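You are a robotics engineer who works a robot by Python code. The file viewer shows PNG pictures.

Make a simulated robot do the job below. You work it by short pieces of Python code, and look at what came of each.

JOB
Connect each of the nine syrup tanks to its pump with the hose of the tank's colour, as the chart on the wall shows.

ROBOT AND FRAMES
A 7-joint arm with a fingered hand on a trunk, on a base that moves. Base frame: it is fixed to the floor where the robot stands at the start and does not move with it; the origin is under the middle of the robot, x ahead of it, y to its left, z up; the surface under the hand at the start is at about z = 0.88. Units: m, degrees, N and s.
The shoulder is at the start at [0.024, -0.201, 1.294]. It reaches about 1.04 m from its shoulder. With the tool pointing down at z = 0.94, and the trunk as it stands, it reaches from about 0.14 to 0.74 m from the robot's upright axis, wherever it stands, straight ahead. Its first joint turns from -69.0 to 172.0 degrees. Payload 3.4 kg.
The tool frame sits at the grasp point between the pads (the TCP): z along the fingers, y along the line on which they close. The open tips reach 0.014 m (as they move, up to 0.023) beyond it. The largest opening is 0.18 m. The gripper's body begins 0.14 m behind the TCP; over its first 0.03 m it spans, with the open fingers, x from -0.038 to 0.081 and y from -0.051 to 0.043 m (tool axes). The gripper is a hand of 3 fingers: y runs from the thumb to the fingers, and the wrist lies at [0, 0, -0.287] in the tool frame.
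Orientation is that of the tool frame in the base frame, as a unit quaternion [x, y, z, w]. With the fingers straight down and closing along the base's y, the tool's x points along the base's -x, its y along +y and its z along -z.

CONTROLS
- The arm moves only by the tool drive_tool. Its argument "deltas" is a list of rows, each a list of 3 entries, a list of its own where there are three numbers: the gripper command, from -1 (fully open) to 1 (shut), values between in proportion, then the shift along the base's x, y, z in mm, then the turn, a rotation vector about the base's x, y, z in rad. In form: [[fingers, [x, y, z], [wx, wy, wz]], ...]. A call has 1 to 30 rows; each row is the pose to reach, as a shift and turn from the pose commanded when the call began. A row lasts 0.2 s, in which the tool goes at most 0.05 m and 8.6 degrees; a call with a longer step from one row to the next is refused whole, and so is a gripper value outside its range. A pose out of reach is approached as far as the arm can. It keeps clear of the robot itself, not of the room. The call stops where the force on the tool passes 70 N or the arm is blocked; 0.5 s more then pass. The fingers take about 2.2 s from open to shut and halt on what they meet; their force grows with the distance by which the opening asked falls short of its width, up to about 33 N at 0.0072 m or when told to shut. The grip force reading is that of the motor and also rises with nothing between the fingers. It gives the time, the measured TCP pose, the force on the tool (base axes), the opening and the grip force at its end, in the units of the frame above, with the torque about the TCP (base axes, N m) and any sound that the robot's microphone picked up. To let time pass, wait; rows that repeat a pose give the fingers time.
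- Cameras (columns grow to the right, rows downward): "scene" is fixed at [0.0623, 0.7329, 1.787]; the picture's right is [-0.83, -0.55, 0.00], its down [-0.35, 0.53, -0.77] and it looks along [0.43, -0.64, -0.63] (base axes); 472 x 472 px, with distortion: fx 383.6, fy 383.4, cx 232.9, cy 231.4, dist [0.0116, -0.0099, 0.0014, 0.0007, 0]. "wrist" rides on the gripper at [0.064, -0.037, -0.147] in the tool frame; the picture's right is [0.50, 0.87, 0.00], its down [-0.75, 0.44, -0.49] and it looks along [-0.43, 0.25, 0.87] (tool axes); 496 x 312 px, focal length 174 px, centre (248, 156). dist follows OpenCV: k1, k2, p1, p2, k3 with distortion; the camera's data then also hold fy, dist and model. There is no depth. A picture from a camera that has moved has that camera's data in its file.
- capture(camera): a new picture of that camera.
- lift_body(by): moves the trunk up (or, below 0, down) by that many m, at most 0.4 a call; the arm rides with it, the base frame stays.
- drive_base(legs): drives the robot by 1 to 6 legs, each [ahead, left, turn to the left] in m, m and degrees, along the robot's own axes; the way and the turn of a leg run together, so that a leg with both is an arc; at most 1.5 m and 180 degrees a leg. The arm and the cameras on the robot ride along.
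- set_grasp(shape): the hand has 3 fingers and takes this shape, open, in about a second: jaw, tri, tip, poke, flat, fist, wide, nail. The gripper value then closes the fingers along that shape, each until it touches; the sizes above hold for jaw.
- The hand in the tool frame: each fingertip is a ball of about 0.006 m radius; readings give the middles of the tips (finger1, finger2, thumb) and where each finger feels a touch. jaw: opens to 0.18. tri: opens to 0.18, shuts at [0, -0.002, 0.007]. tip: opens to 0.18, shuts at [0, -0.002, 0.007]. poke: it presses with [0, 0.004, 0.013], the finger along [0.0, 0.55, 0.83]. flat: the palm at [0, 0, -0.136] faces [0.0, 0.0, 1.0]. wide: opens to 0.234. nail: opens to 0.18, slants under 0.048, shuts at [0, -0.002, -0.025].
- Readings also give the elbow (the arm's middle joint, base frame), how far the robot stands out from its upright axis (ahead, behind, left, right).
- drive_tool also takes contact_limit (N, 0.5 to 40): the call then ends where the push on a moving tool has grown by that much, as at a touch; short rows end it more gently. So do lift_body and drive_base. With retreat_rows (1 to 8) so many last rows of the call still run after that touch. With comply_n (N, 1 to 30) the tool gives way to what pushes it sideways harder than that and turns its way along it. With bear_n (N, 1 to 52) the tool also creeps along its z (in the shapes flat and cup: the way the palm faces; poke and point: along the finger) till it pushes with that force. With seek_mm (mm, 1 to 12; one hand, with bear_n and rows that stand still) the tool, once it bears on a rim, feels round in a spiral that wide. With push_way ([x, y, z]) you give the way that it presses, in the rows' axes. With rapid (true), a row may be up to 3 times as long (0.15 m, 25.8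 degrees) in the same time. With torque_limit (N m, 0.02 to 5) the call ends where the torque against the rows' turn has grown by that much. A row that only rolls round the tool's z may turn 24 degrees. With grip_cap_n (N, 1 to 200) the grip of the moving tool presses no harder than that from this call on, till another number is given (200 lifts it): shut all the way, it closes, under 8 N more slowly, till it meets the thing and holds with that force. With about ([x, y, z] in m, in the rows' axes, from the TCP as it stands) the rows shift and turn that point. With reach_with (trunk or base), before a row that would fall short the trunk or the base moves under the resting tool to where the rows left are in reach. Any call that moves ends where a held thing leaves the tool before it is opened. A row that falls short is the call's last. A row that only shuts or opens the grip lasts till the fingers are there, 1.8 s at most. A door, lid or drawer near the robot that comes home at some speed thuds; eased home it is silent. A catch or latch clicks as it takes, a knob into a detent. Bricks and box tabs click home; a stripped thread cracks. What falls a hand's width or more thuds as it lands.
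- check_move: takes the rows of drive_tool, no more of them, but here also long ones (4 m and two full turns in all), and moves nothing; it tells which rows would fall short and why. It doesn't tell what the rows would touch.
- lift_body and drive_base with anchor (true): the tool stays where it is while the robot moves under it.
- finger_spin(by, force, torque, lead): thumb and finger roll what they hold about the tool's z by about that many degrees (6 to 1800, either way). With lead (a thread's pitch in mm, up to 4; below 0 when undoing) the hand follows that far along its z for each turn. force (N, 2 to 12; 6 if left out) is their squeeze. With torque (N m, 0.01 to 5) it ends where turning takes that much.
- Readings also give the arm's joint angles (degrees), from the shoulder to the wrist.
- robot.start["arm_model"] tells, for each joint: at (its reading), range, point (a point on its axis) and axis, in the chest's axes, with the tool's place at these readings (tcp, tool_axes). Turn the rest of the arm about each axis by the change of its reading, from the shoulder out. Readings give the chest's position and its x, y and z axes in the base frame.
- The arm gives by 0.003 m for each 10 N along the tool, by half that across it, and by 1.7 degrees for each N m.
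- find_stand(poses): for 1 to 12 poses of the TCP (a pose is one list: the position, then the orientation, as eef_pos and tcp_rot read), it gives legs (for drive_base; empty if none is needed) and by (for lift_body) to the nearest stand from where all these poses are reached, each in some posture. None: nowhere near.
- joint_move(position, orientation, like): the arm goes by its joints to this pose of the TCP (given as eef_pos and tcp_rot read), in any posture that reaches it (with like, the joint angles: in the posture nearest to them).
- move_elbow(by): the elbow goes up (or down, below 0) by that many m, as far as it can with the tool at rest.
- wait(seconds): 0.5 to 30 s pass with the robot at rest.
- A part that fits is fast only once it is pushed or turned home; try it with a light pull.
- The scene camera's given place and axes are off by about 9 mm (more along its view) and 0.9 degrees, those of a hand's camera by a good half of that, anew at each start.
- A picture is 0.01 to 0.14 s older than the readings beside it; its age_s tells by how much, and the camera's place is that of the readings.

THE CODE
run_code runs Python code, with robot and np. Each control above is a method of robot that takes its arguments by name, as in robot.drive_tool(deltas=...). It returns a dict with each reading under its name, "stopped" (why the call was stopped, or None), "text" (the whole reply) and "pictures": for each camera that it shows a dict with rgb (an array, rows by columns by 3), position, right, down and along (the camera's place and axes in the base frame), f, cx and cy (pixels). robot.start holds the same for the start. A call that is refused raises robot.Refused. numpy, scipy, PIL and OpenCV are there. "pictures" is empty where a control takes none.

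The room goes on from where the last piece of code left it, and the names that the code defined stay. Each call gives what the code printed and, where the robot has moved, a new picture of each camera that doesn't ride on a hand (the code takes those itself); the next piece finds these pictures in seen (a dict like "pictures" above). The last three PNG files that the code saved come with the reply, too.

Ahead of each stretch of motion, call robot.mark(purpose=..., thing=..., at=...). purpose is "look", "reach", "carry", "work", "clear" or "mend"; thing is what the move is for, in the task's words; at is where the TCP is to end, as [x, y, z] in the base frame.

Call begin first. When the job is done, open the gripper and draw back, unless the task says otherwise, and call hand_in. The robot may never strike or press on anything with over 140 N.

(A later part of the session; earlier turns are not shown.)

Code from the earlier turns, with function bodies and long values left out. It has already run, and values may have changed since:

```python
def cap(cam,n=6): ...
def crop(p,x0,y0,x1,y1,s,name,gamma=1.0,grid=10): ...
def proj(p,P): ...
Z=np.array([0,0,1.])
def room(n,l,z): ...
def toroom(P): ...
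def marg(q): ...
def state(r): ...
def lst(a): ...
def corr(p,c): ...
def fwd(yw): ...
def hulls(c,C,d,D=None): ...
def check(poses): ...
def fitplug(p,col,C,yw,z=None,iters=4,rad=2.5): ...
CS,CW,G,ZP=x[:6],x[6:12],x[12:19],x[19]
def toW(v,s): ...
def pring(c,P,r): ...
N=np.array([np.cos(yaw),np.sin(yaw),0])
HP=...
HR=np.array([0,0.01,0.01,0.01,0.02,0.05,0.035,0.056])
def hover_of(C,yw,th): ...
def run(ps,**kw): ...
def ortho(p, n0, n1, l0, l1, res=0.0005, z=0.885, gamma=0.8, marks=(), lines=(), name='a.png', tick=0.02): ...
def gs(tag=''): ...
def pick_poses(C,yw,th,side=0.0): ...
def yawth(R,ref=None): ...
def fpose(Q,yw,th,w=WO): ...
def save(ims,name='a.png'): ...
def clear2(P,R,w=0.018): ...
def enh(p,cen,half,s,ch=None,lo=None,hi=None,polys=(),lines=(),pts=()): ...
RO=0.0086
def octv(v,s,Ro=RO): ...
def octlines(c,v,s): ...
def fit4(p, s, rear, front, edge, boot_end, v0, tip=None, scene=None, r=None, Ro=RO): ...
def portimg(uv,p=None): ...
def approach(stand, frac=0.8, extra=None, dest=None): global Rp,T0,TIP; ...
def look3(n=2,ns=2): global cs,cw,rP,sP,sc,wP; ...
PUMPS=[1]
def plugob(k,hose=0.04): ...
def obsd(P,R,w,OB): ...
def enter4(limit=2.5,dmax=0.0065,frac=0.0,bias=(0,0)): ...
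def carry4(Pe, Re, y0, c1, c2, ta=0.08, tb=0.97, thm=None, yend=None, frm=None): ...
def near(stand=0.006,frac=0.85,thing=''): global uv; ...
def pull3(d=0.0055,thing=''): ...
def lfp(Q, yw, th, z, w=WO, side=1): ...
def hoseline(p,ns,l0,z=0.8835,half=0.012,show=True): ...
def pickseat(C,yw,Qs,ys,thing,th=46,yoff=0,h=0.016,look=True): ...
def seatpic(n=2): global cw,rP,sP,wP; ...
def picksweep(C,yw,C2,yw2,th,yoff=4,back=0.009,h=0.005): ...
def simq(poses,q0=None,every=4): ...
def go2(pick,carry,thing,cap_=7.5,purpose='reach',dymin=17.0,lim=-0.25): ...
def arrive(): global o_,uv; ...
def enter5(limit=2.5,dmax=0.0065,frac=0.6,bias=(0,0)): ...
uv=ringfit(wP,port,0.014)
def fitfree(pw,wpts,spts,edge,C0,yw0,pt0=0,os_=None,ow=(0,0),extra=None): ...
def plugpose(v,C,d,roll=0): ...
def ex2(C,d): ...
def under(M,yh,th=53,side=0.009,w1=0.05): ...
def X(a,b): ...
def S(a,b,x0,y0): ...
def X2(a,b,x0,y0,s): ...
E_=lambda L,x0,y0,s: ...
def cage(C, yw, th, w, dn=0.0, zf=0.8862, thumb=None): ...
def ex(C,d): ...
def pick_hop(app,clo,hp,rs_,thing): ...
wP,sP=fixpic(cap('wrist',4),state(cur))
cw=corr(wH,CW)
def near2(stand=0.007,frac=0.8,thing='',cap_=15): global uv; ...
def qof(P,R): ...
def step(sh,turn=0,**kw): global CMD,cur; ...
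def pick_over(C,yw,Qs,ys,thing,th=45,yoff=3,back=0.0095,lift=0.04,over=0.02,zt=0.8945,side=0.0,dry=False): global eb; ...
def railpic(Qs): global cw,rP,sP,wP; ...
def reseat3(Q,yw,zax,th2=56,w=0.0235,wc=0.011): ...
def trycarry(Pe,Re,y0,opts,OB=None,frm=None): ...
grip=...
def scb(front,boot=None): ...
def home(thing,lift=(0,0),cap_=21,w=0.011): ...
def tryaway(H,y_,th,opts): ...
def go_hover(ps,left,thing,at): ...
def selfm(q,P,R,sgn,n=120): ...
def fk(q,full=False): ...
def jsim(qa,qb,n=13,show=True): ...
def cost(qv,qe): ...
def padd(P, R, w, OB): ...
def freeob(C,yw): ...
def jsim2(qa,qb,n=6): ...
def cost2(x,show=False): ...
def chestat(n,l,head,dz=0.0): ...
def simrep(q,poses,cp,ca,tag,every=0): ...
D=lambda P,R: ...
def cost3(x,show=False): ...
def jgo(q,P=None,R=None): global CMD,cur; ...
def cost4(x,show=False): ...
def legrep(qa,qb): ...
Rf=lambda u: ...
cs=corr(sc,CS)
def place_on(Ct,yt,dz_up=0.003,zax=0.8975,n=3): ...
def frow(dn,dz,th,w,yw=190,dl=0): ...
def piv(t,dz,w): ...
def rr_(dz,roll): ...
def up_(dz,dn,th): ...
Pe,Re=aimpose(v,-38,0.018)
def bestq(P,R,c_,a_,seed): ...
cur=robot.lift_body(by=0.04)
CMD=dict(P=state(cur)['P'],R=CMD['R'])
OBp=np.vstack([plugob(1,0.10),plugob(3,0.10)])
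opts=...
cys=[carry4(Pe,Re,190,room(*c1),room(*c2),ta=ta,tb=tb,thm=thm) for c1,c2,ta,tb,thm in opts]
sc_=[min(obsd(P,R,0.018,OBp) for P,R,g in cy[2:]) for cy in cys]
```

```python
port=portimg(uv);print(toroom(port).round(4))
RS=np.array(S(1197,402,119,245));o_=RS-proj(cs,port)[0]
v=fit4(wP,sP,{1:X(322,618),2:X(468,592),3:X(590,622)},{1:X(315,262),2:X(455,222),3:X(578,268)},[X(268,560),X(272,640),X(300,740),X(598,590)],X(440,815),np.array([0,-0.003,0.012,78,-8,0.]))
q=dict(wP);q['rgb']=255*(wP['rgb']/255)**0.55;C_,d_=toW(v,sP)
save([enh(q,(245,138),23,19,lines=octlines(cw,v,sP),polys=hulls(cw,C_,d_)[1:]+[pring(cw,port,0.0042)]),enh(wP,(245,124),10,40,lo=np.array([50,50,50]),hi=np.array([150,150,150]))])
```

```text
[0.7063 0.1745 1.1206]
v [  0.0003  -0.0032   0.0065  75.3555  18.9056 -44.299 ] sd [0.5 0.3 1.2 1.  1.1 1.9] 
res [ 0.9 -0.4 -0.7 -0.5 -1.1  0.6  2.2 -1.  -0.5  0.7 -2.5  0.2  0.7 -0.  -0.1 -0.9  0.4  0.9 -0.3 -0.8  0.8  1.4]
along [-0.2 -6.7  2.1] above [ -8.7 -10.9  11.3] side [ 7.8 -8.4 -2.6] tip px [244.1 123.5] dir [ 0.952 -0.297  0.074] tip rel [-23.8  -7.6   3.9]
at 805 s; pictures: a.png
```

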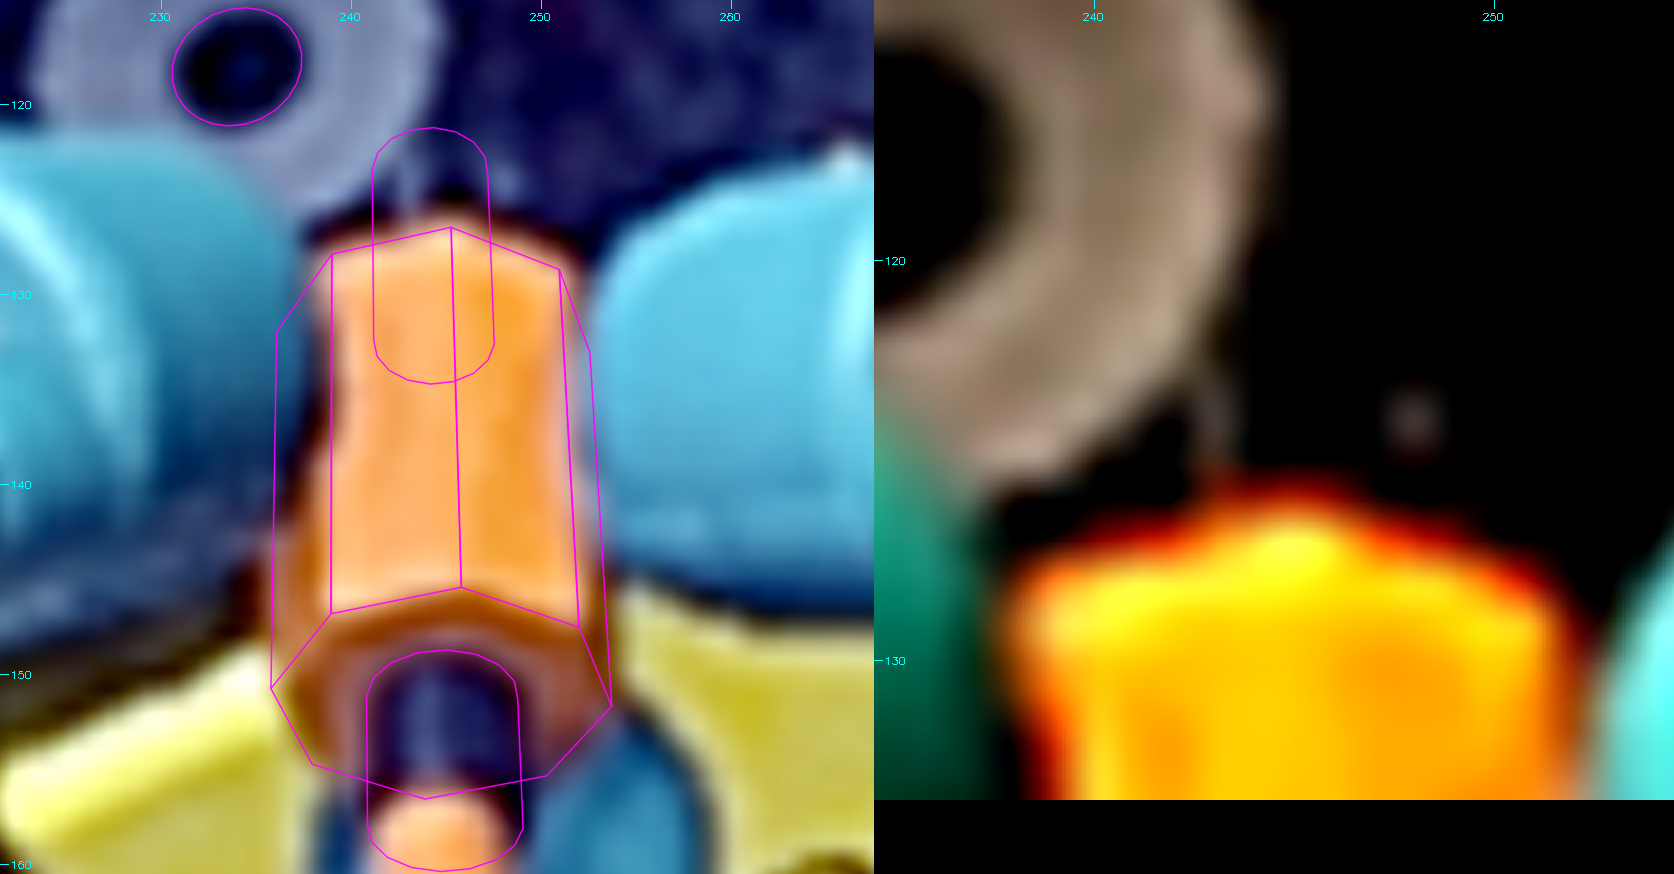

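```python
v=fit4(wP,sP,{1:X(322,618),2:X(468,592),3:X(590,622)},{1:X(315,262),2:X(455,222),3:X(578,268)},[X(268,560),X(272,640),X(300,740),X(598,590)],X(440,815),v,tip=(245.2,123.5))
P_,R_=approach(0.009,0.8);print(np.round(yawth(R_,370)),clear2(P_+0.0225*N,R_,0.012).round(4),obsd(P_+0.0225*N,R_,0.012,OBp).round(3),check([(P_,R_,grip),(P_+0.028*N,R_,grip)]).split('\nfing')[0])
```

```text
v [  0.0004  -0.003    0.0065  76.2998  19.4553 -45.7932] sd [0.5 0.3 1.2 0.7 0.8 1.6] 
res [ 0.5 -0.4 -1.3 -0.5 -1.5  0.5  2.8 -0.9 -0.1  0.7 -1.8  0.1  1.   0.   0.  -1.2  0.1  0.9 -1.3 -0.  -0.4 -0.6  0.8  1.4]
along [ 0.  -6.6  1.9] above [ -8.6 -10.7  11.5] side [ 7.7 -8.4 -2.7] tip px [244.8 123.5] dir [ 0.947 -0.313  0.068] tip rel [-24.   -8.2   3.7]
[389.  69.] [0.0036 0.0074 0.2056 0.7594] 0.036 every row is in reach
at 805 s; pictures: scene
```

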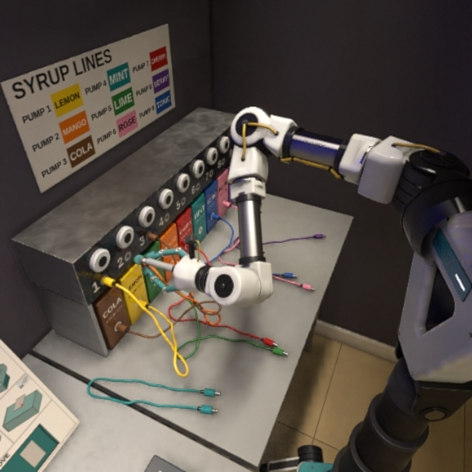

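```python
near2(0.009,0.8,'orange plug into pump 2',cap_=14)
```

```text
t=806.5 room [0.6661 0.174  1.1221] err [ 1.1 -0.6 -0.1] F [-1.1  0.2 -0.4] w 0.0199 gf 13.9 q [  91   53 -137  129   -7  -89  -94] elb [ 0.43 -0.15  1.39]  
      touch [[0.0054, 0.0042, 0.0062], [-0.0058, 0.0049, 0.0055], [-0.0003, -0.0103, 0.0059]] tips [[0.0088, 0.0059, 0.0061], [-0.0084, 0.0063, 0.0062], [0.0005, -0.0136, 0.0059]]
   near F y 6.1 halfx 8.6  T y -13.6  dy 19.7 dz -0.3 gf 13.9 touch [True, True, True]  W [1.1209 1.1103 1.1299]
ring px [244.8  118.96] shift [-0.18 -0.87] n 62 rms 0.46
wrist x0,y0 222 115 s19 | scene x0,y0 119 244 s36 offset 874
at 806 s; pictures: scene, p.png, a.png, b.png
```

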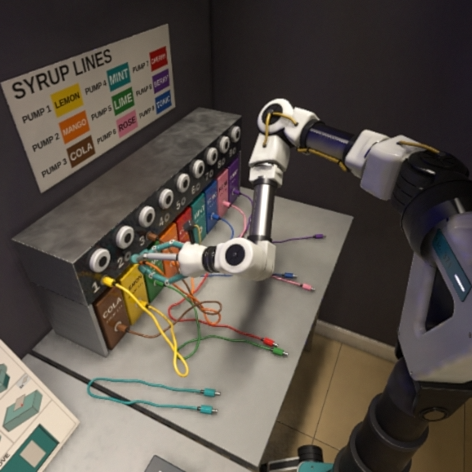

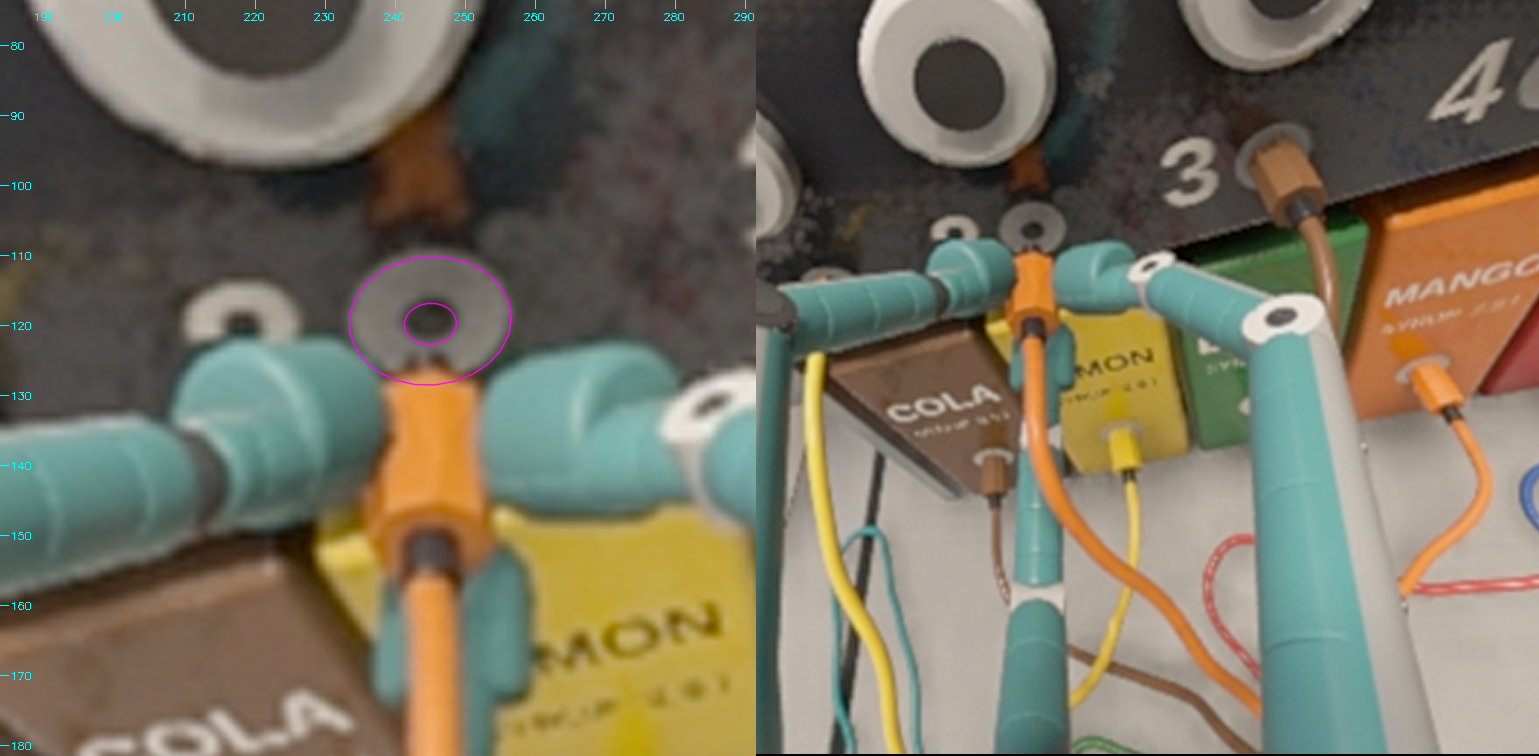

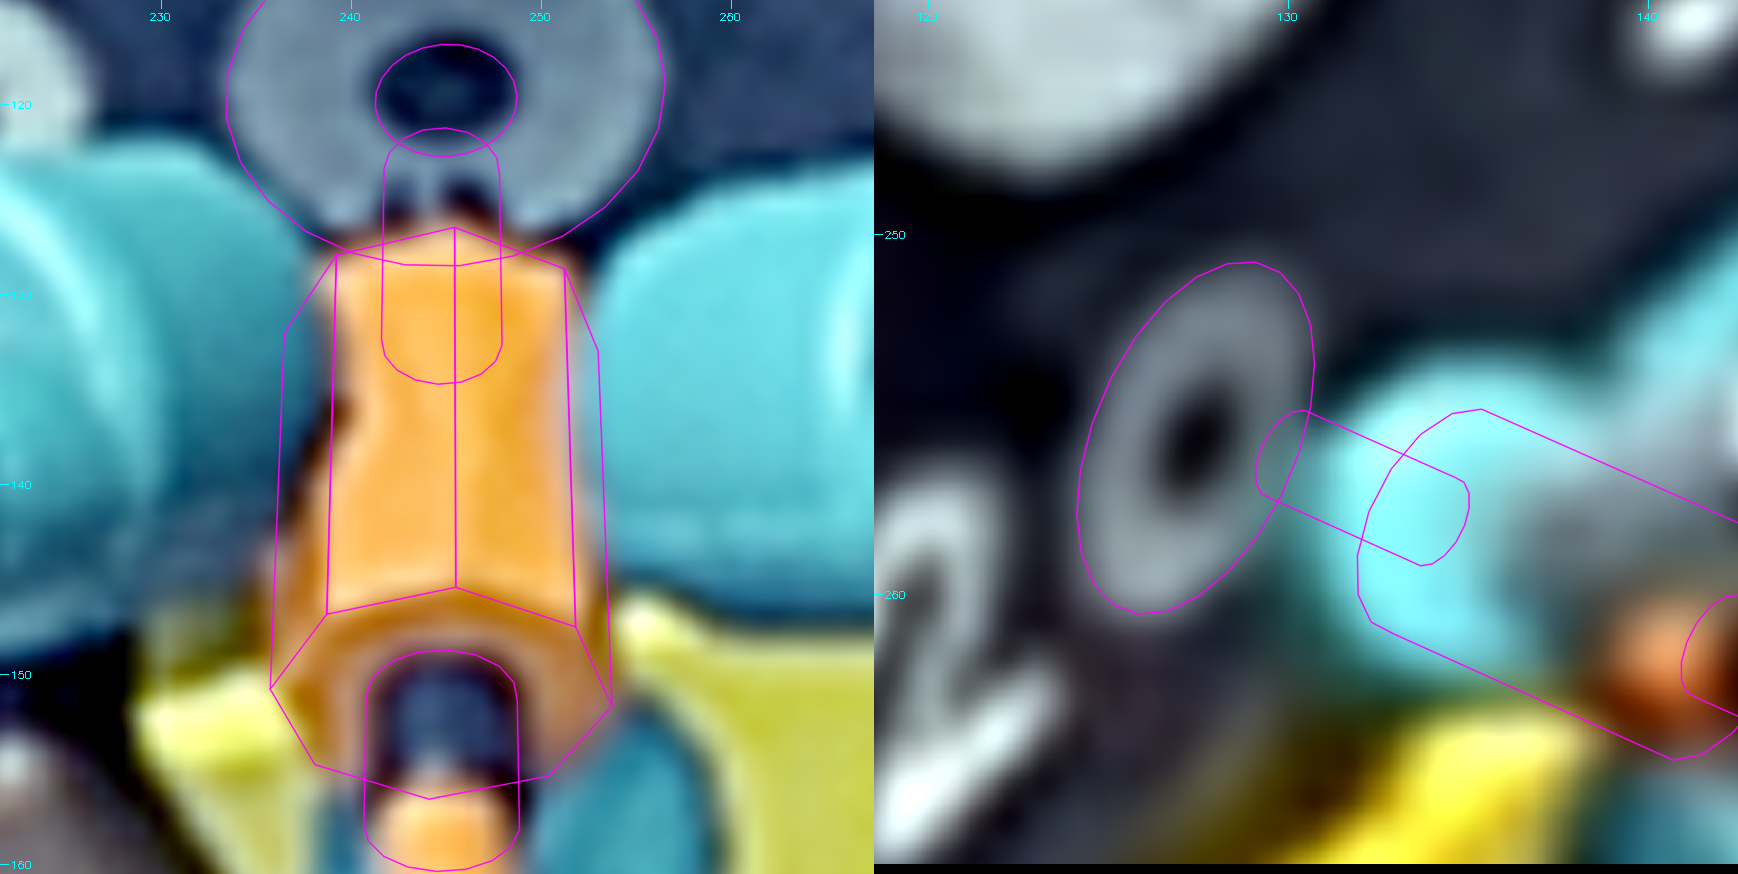

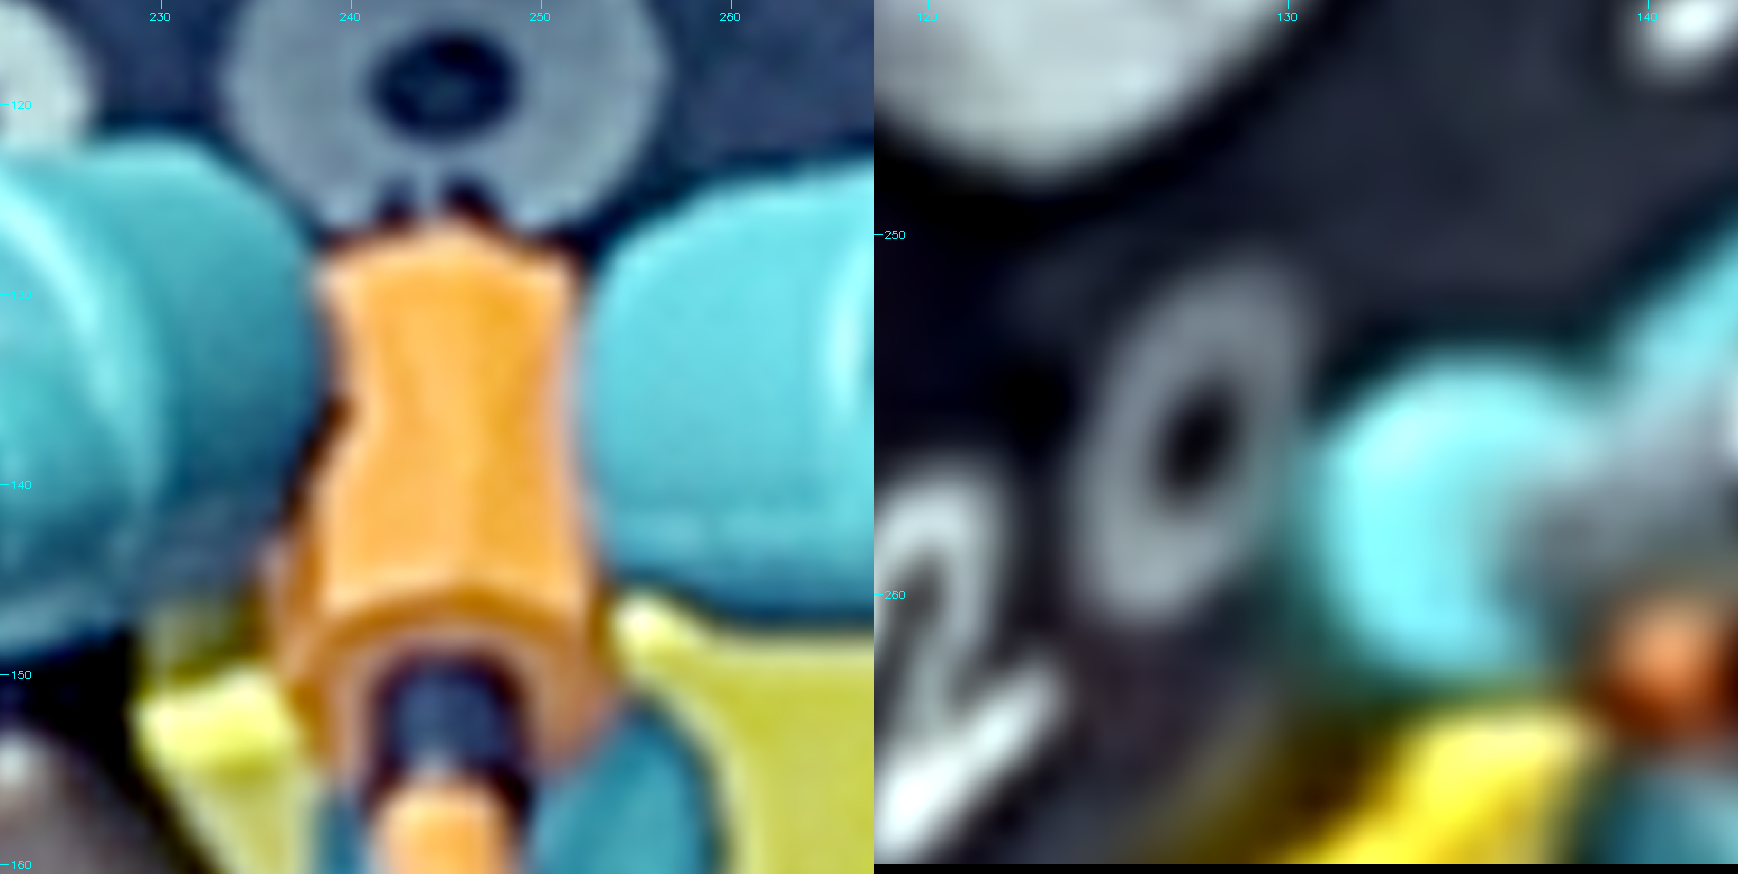

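```python
port=portimg(uv);print(toroom(port).round(4))
v=fit4(wP,sP,{1:X(322,612),2:X(462,585),3:X(590,615)},{1:X(318,262),2:X(455,222),3:X(578,265)},[X(268,560),X(272,640),X(300,740),X(598,590)],X(438,805),v,tip=(244.6,125.0))
def mir(Pt): Pt=np.atleast_2d(Pt);return Pt+2*((port+0.001*N-Pt)@N)[:,None]*N
def showmir(v,cen=(245,116),half=27,s_=16,hi=None):
    C,d,Vr,Vf=octv(v,sP,RO);a,b=proj(cw,mir(Vr)),proj(cw,mir(Vf));ln=[(a[i],b[i]) for i in range(8)]+[(b[i],b[(i+1)%8]) for i in range(8)]
    q=dict(wP);q['rgb']=255*(wP['rgb']/255)**0.7;kw=dict(lo=np.array([55,55,55]),hi=np.array([150,150,150]) if hi is None else np.array([hi]*3))
    save([enh(q,cen,half,s_,lines=ln+octlines(cw,v,sP),polys=[pring(cw,port,0.0042)]+hulls(cw,C,d)[1:2],**kw),enh(q,cen,half,s_,**kw)])
wP2=cap('wrist',3);wP['rgb']=(wP['rgb']+3*wP2['rgb'])/4
showmir(v)
```

```text
[0.7063 0.1743 1.1218]
v [  0.0002  -0.0031   0.0065  77.4886  16.8792 -46.096 ] sd [0.5 0.3 1.2 0.6 0.7 1.6] 
res [ 0.6 -0.9 -0.6 -1.1 -1.4  0.2  2.1 -0.  -0.4  1.4 -2.2  1.4  0.8 -0.1  0.1 -1.1  0.4  0.9 -0.3 -1.4 -0.5 -1.4  0.7  1.5]
along [-0.1 -5.1  1.3] above [-8.6 -9.1 10.4] side [ 7.8 -8.7 -1.4] tip px [244.5 124.5] dir [ 0.999 -0.04  -0.023] tip rel [-8.2  1.  -0.6]
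at 806 s; pictures: a.png
```

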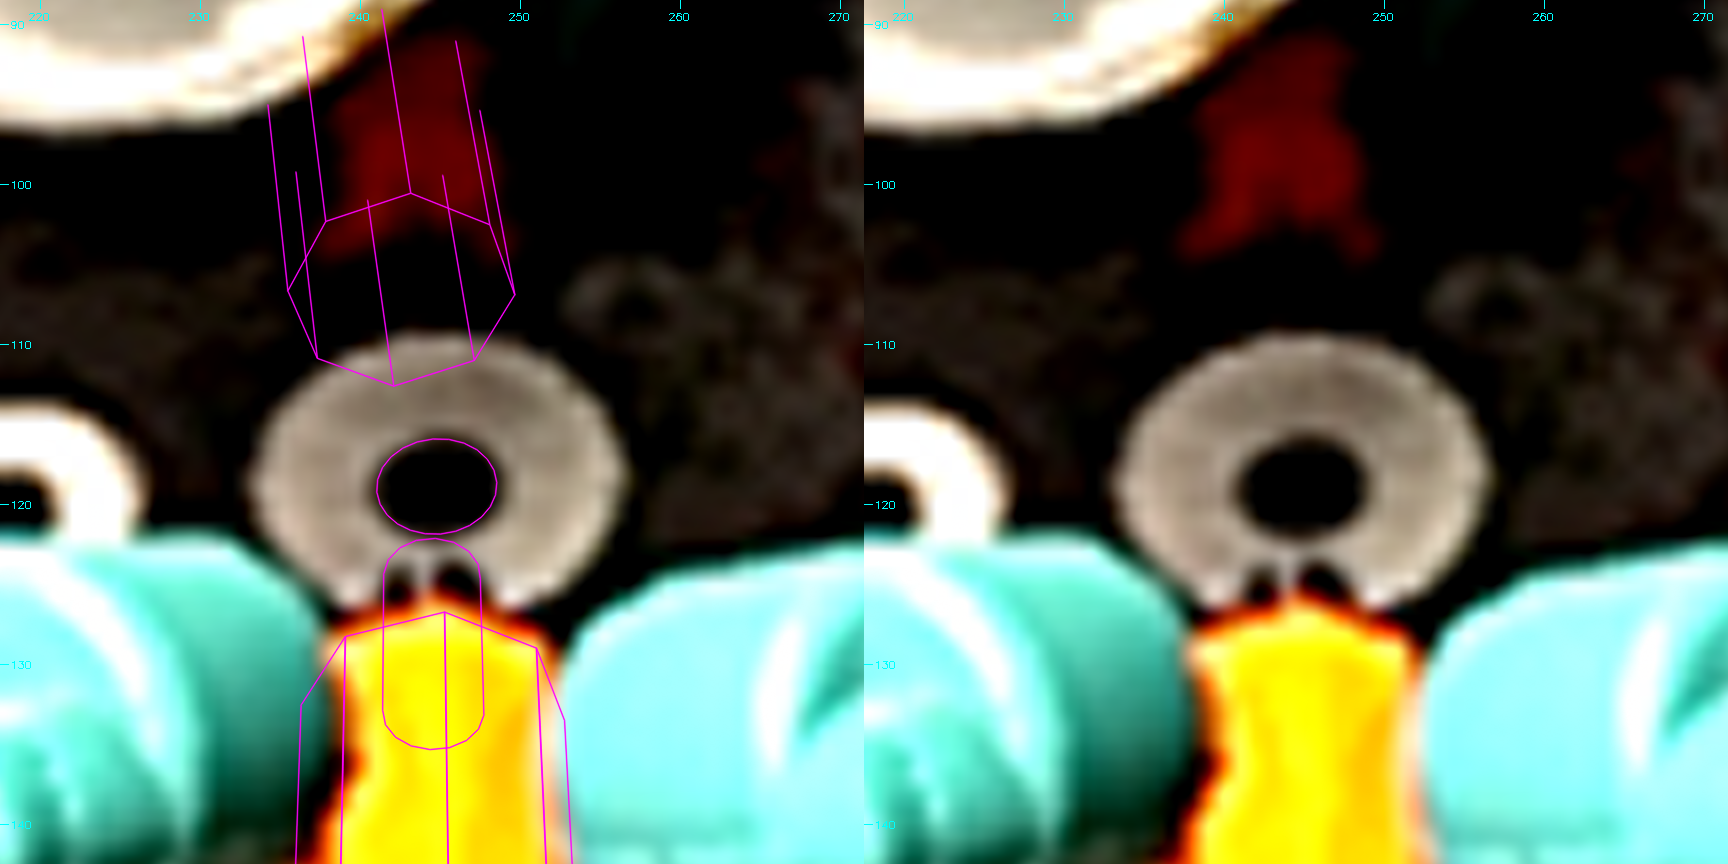

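```python
robot.mark(purpose='work',thing='orange plug into pump 2',at=lst(CMD['P']+0.022*N))
dep=enter4(frac=0.5,bias=(0,0.0006));look3(1,2)
```

```text
t=808.4 room [0.6775 0.1725 1.1211] err [-1.1 -0.4 -1.6] F [-0.9 -0.3 -1.5] w 0.02 gf 13.8 q [  84   56 -128  126  -10  -86  -99] elb [ 0.42 -0.17  1.37] STOP stopped in row 5: the force on the tool changed by as much as was asked; th 
      touch [[0.006, 0.0043, 0.0066], [-0.0059, 0.005, 0.0047], [0.0005, -0.0106, 0.0061]] tips [[0.0088, 0.0059, 0.0061], [-0.0075, 0.0089, 0.0059], [0.0005, -0.0136, 0.0059]]
in [ 4.  -0.2 -1.1]
   entered F y 7.4 halfx 8.2  T y -13.6  dy 21.0 dz -0.1 gf 13.8 touch [True, True, True]  W [1.1201 1.1081 1.1289]
at 808 s; pictures: scene, p.png, a.png
```

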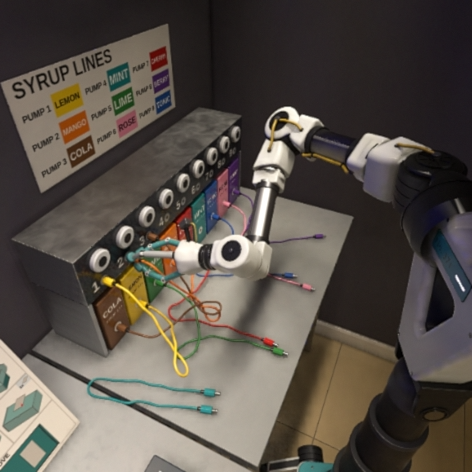

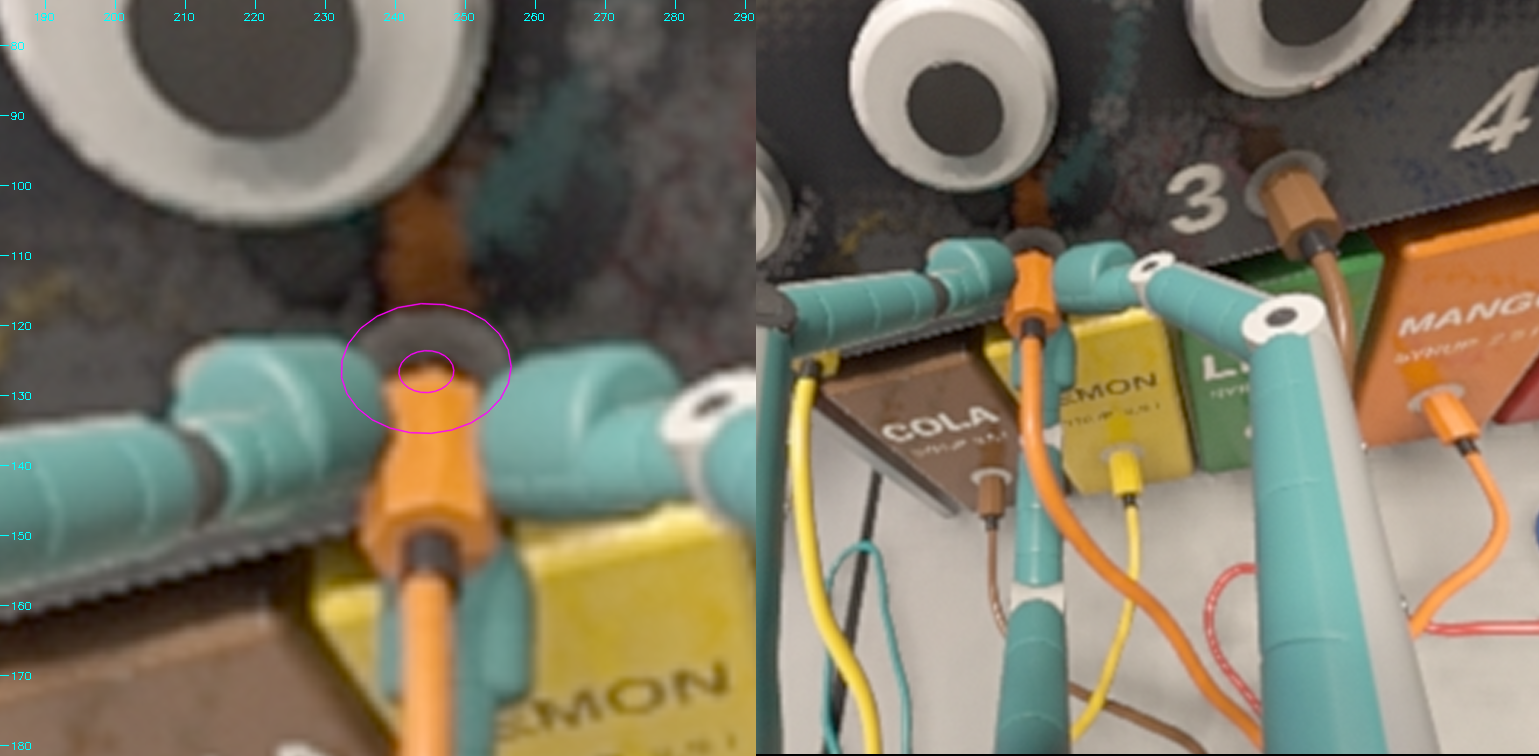

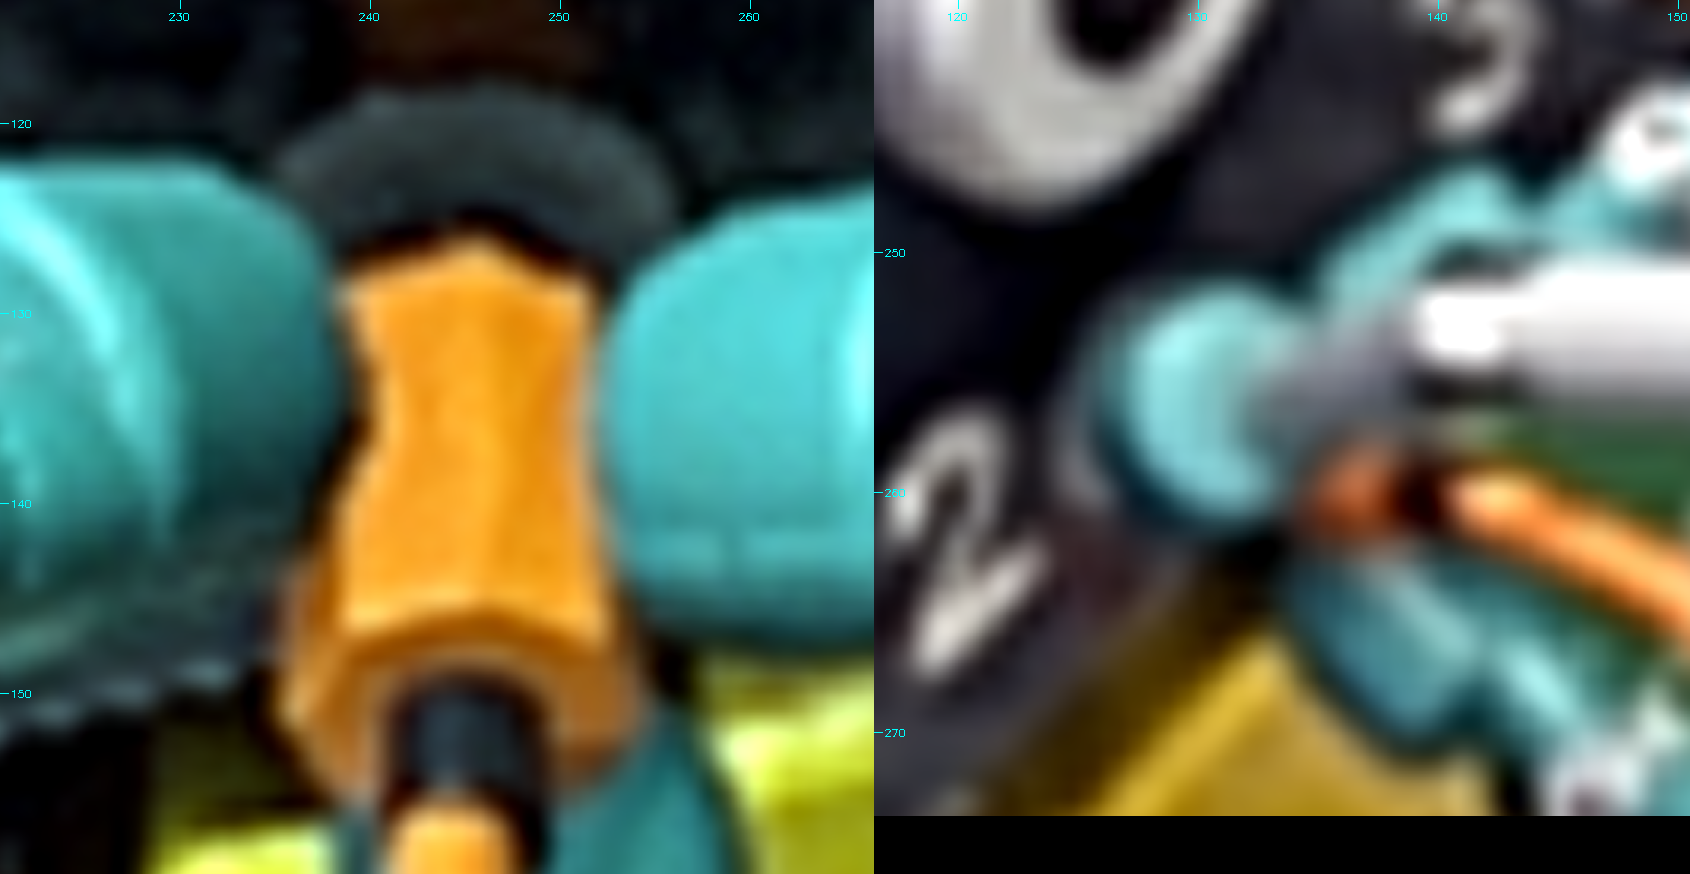

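```python
sn=home('orange plug in pump 2',cap_=19,w=0.004);print(sn)
```

```text
clear [[0.0115, 0.0111], [0.0092, 0.0095], [0.0062, 0.0078], [0.0032, 0.0058], [0.0002, 0.0043]]
t=810.3 room [0.6896 0.1733 1.1225] err [-9.   0.3 -0.2] F [-14.3  -0.9  -0.5] w 0.0199 gf 19.5 q [  81   57 -124  124  -10  -83 -102] elb [ 0.41 -0.18  1.36]  HEARD snap
      touch [[0.0049, 0.0053, 0.0053], [-0.006, 0.0067, 0.0052], [-0.0001, -0.0089, 0.0053]] tips [[0.0066, 0.0075, 0.005], [-0.0083, 0.0088, 0.0055], [-0.0004, -0.0119, 0.0047]]
fingers went [12.1  0.8  1.4] snap
   pressed F y 8.2 halfx 7.5  T y -11.9  dy 20.1 dz -0.5 gf 19.5 touch [True, True, True]  W [1.1194 1.1092 1.129 ]
pull: F [ 7.2  1.3 -1.1] went back mm 2.4 None None
   pulled F y 7.7 halfx 8.0  T y -12.9  dy 20.6 dz -0.9 gf 18.9 touch [True, True, True]  W [1.1206 1.11   1.1304]
True
at 811 s; pictures: scene, p.png, a.png
```

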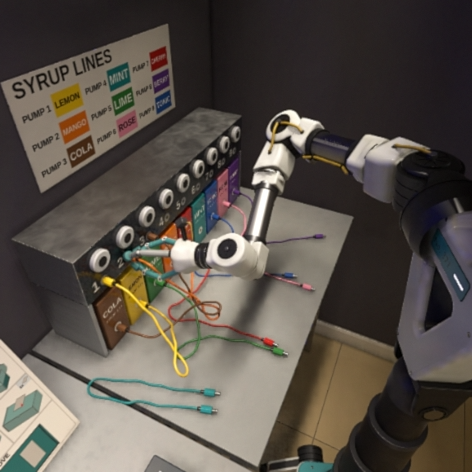

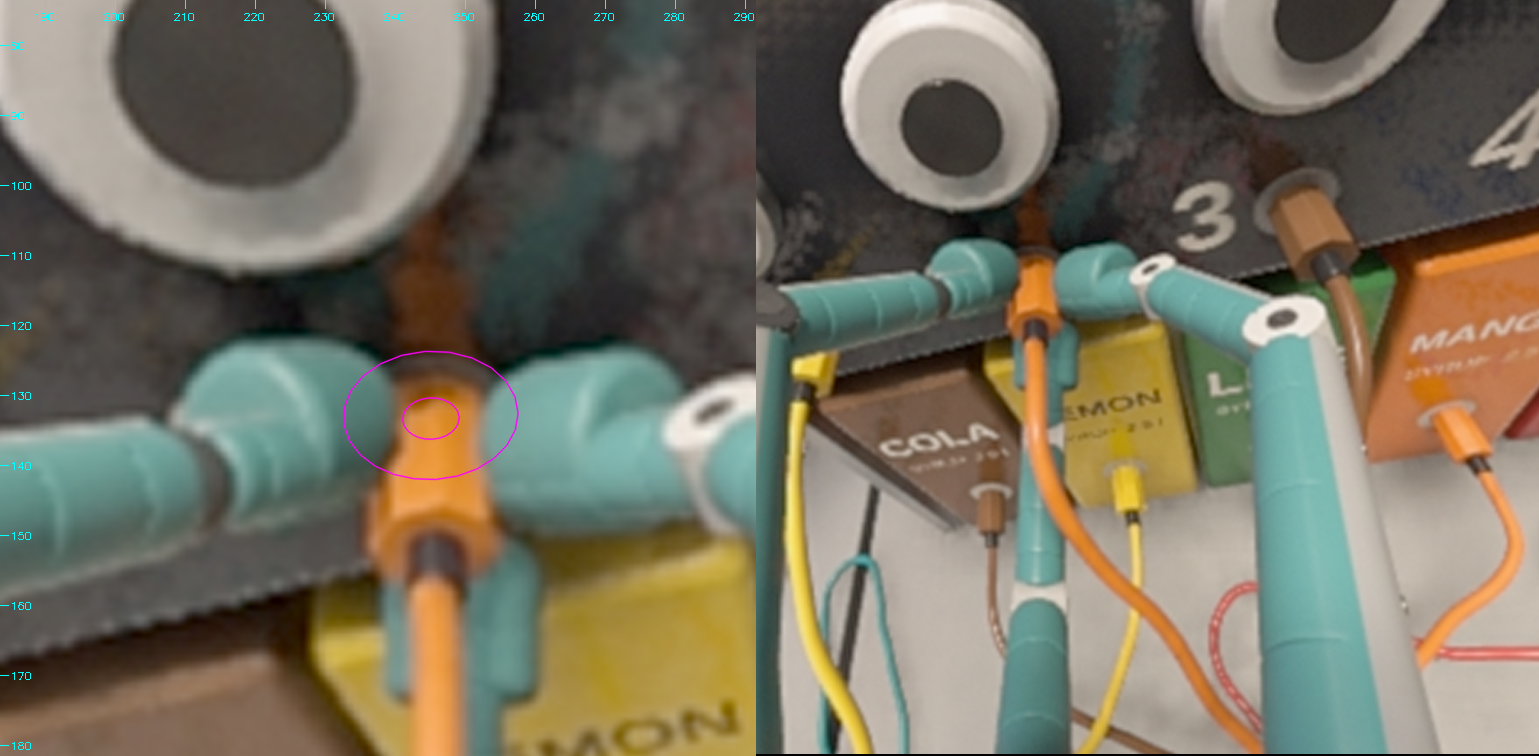

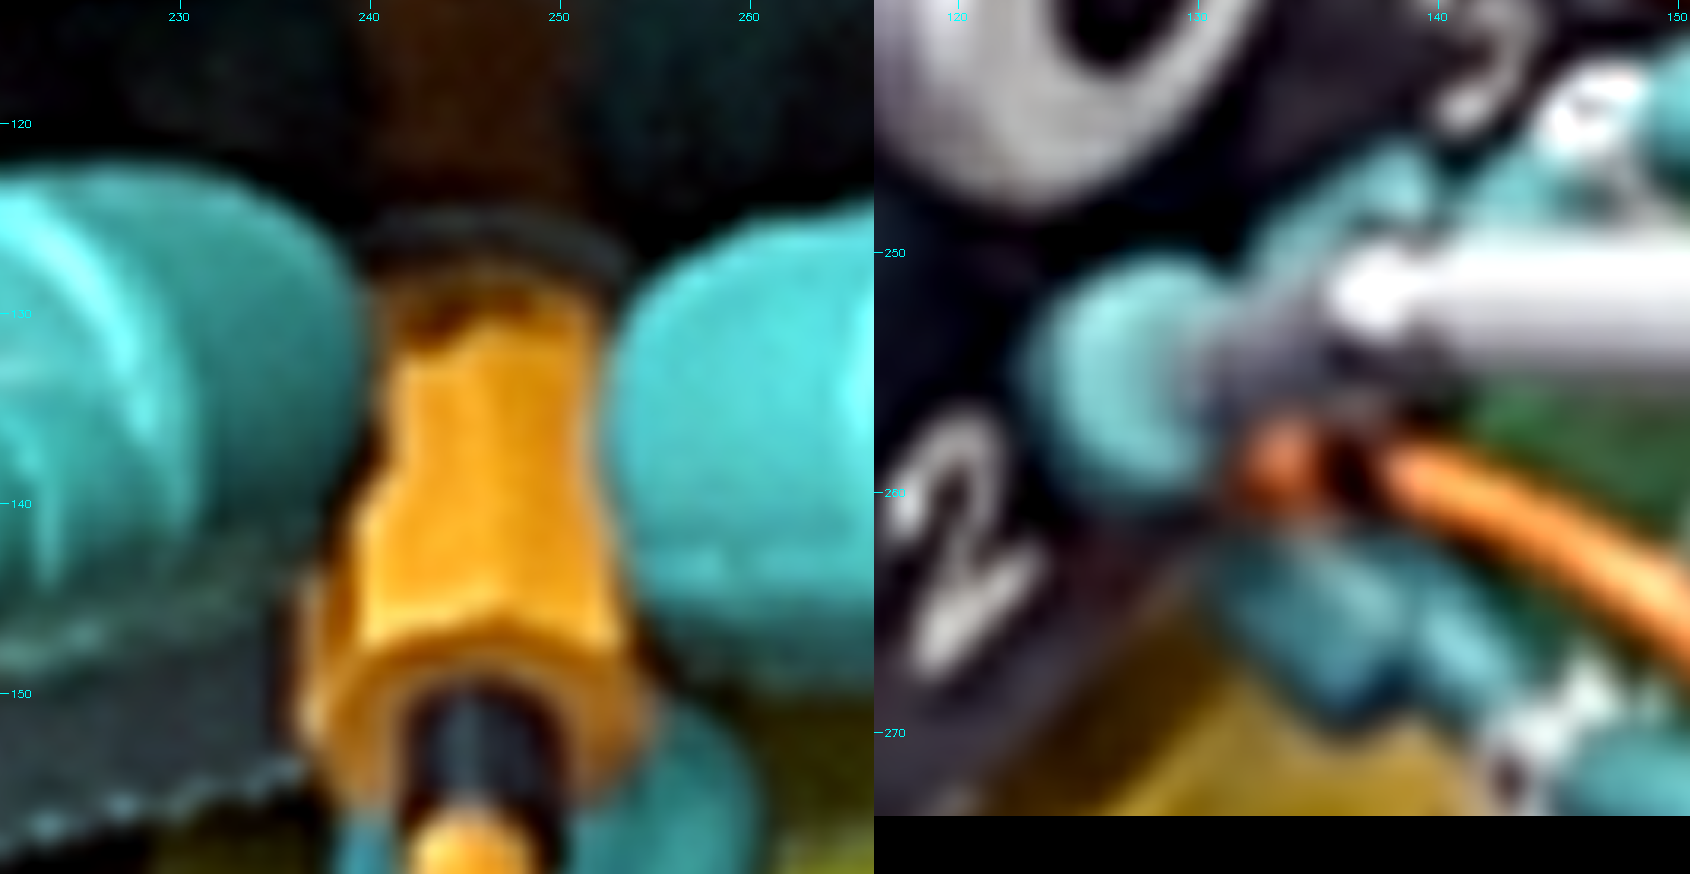

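```python
PUMPS.append(2)
sc=cap('scene',4);cs=corr(sc,CS)
o2=ortho(sc,0.22,0.85,0.05,0.80,res=0.0008,z=0.888,name=None)
save([o2,crop(sc,0,300,240,472,4,None,0.9,grid=20)])
for nm,C0 in(('m1',room(0.417,0.297,0.888)),('m2',room(0.404,0.338,0.888))):
    a=fitplug(sc,'m',C0,205,rad=1.5);print(nm,toroom(a[0]).round(4),a[1:3])
```

```text
m1 [0.4146 0.3    0.8881] (np.float64(205.45752125482664), 24)
m2 [0.4024 0.3401 0.8881] (np.float64(204.49353089050945), 24)
at 811 s; pictures: a.png
```

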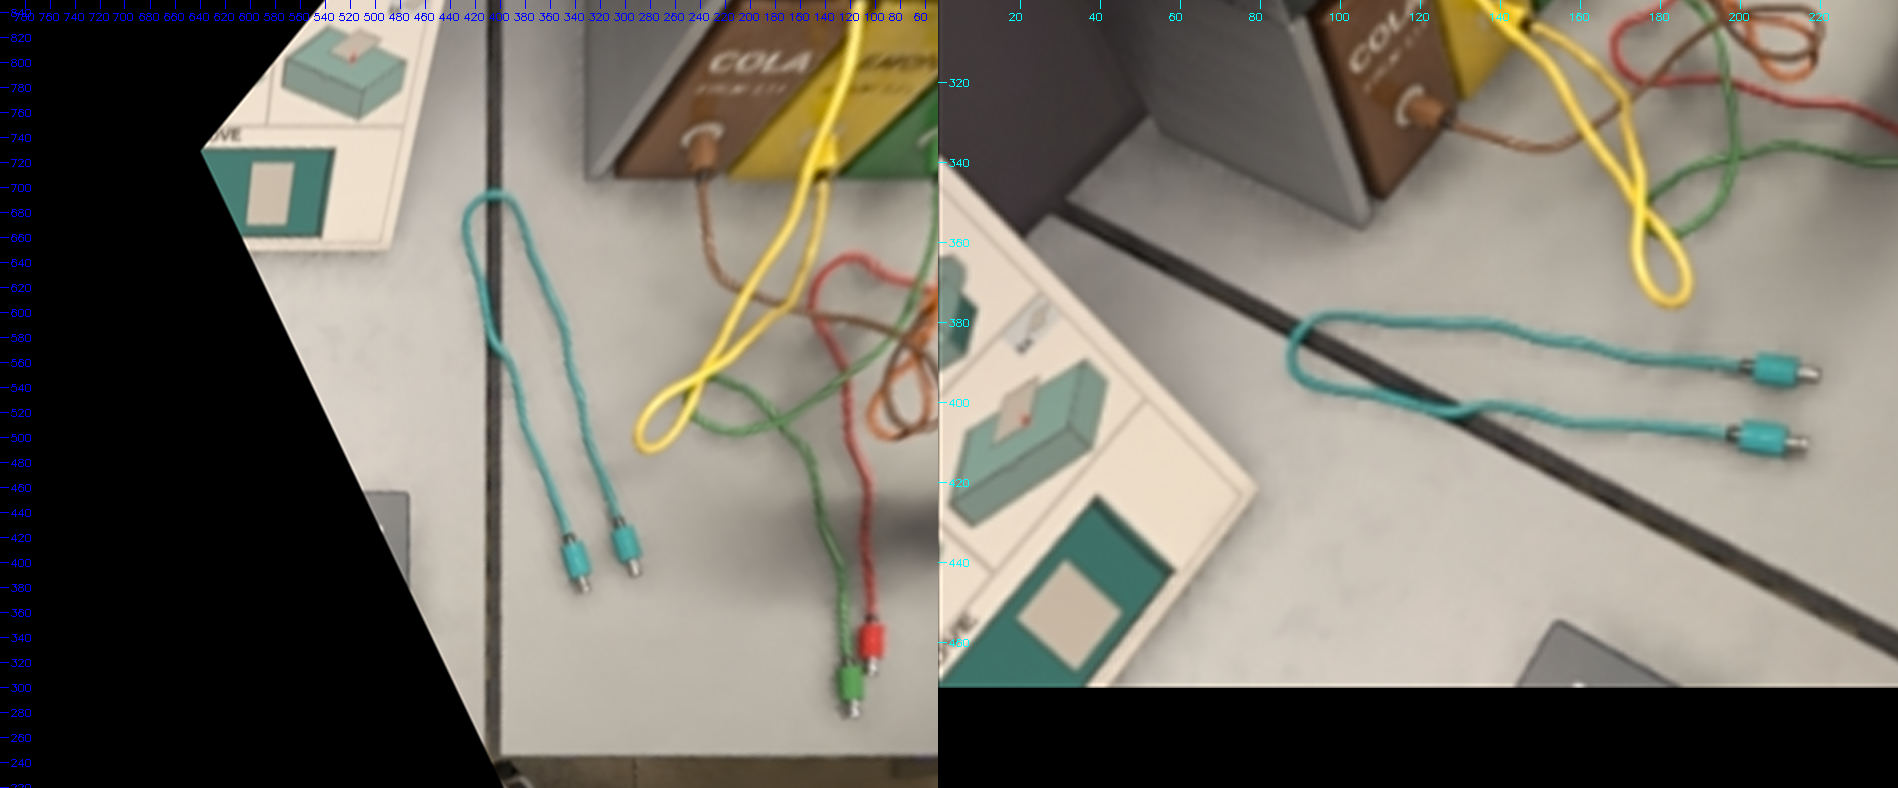

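```python
M1,M2=room(0.4146,0.300,0.888),room(0.4024,0.340,0.888)
tg2={'pick m1':pick_poses(M1,206,45),'on m2 58':fpose(M2-0.009*fwd(204)+0.008*Z,204,58),'pick m2':pick_poses(M2,205,45),'on m1 54':fpose(M1-0.009*fwd(204)+0.008*Z,204,54)}
for k,(P,R) in tg2.items(): print(k,clear2(P,R).round(3),toroom(P+R@[0,0,-0.287]).round(3))
for st in[(0.0,0.21,29.8,0),(0.0,0.21,29.8,-0.06),(0.03,0.23,29.8,0),(0.03,0.23,36,0),(0.03,0.27,32,0)]:
    c_,a_=chestat(*st);out=[]
    for k,(P,R) in tg2.items():
        q,e=bestq(P,R,c_,a_,[70,30,-110,60,100,-100,50]);out.append('%s %s %d%s'%(k,q.round(0),marg(q),'' if e<2e-3 else '(err %.3f)'%e))
    print(st,'\n   '+'\n   '.join(out))
```

```text
pick m1 [0.041 0.068 0.002 0.919] [0.617 0.363 1.103]
on m2 58 [0.04  0.111 0.011 0.957] [0.646 0.406 1.061]
pick m2 [0.066 0.099 0.002 0.957] [0.606 0.399 1.103]
on m1 54 [0.013 0.07  0.011 0.917] [0.647 0.363 1.077]
(0.0, 0.21, 29.8, 0) 
   pick m1 [  70.   16. -100.   65.  115.  -95.   51.] 19
   on m2 58 [  62.   -8.  -78.   17.   97. -115.   35.] 0(err 0.013)
   pick m2 [ 69.  11. -98.  61. 114. -96.  53.] 19
   on m1 54 [  68.    9. -100.   47.  121. -105.   44.] 10
(0.0, 0.21, 29.8, -0.06) 
   pick m1 [  76.   20. -101.   73.  119.  -96.   56.] 18
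   on m2 58 [  72.    5. -100.   45.  127. -110.   48.] 5
   pick m2 [ 75.  15. -99.  70. 119. -96.  58.] 18
   on m1 54 [  75.   15. -101.   60.  126. -104.   51.] 10
(0.03, 0.23, 29.8, 0) 
   pick m1 [  69.   22. -100.   76.  113.  -93.   56.] 22
   on m2 58 [  66.    8.  -99.   49.  123. -105.   48.] 10
   pick m2 [ 68.  17. -98.  73. 114. -92.  59.] 22
   on m1 54 [  68.   17. -100.   63.  121. -100.   50.] 15
(0.03, 0.23, 36, 0) 
   pick m1 [ 68.  30. -98.  82. 113. -91.  59.] 24
   on m2 58 [  66.   18.  -97.   59.  124. -102.   52.] 13
   pick m2 [ 67.  26. -96.  79. 113. -90.  61.] 24
   on m1 54 [ 67.  26. -98.  70. 121. -97.  53.] 17
(0.03, 0.27, 32, 0) 
   pick m1 [  69.   30. -100.   84.  112.  -91.   57.] 23
   on m2 58 [  67.   18. -100.   61.  124. -102.   50.] 13
   pick m2 [ 68.  26. -98.  81. 113. -91.  60.] 24
   on m1 54 [  68.   26. -101.   72.  121.  -98.   51.] 17
at 811 s; pictures: none, as the robot has not moved
```

```python
c_,a_=chestat(0.035,0.255,29.8,0);P,R=fpose(M2-0.009*fwd(204)+0.008*Z,204,62);q,e=bestq(P,R,c_,a_,[70,30,-110,60,100,-100,50]);print(q.round(0),marg(q),e,clear2(P,R).round(3))
H,RH=hover_of(M1,206,45);sh=room(0.035,0.045,0);Hs=H-sh+0.01*Z
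OBp=np.vstack([plugob(1,0.08),plugob(3,0.08)])
outs=tryaway(Hs,206,45,[((-0.14,-0.02,0.04),(-0.03,-0.03,0.14),30),((-0.17,-0.02,0.03),(-0.02,-0.08,0.12),38)])
s=state(cur)
for ps in outs: print([int(obsd(P,R,0.04,OBp)*1e3) for P,R,g in ps[::2]]);simrep(s['q'],ps,s['cp'],s['ca'],'sim')
```

```text
[  66.    9. -101.   47.  125. -108.   45.] 7.371982547846812 2.6735563888390297e-15 [0.035 0.122 0.011 0.958]
(-0.14, -0.02, 0.04) (-0.03, -0.03, 0.14) 30 37 [0.02  0.009 0.048 0.749] every row is in reach
(-0.17, -0.02, 0.03) (-0.02, -0.08, 0.12) 38 35 [0.023 0.012 0.048 0.748] would fall short: row 10, 11, 12, 13, 14, 15, 16, 17, 18 (row 10: the arm would meet the robot's body; short by 0.023 m 
[26, 31, 32, 35, 39, 51, 54, 61, 70, 80, 89, 92, 93, 97, 102, 87, 67, 24, 8]
sim end [  47.  -23.   57.   76.  -81. -115.  -25.] elb [0.31 0.25 1.18] minmarg 0 maxerr 0.309 minelbz 1.05 maxstep 21
[26, 31, 31, 33, 37, 50, 72, 80, 90, 96, 95, 96, 99, 97, 79, 62, 22, 8]
sim end [  47.  -23.   57.   76.  -81. -115.  -25.] elb [0.31 0.25 1.18] minmarg 0 maxerr 0.302 minelbz 1.04 maxstep 19
at 811 s; pictures: scene
```

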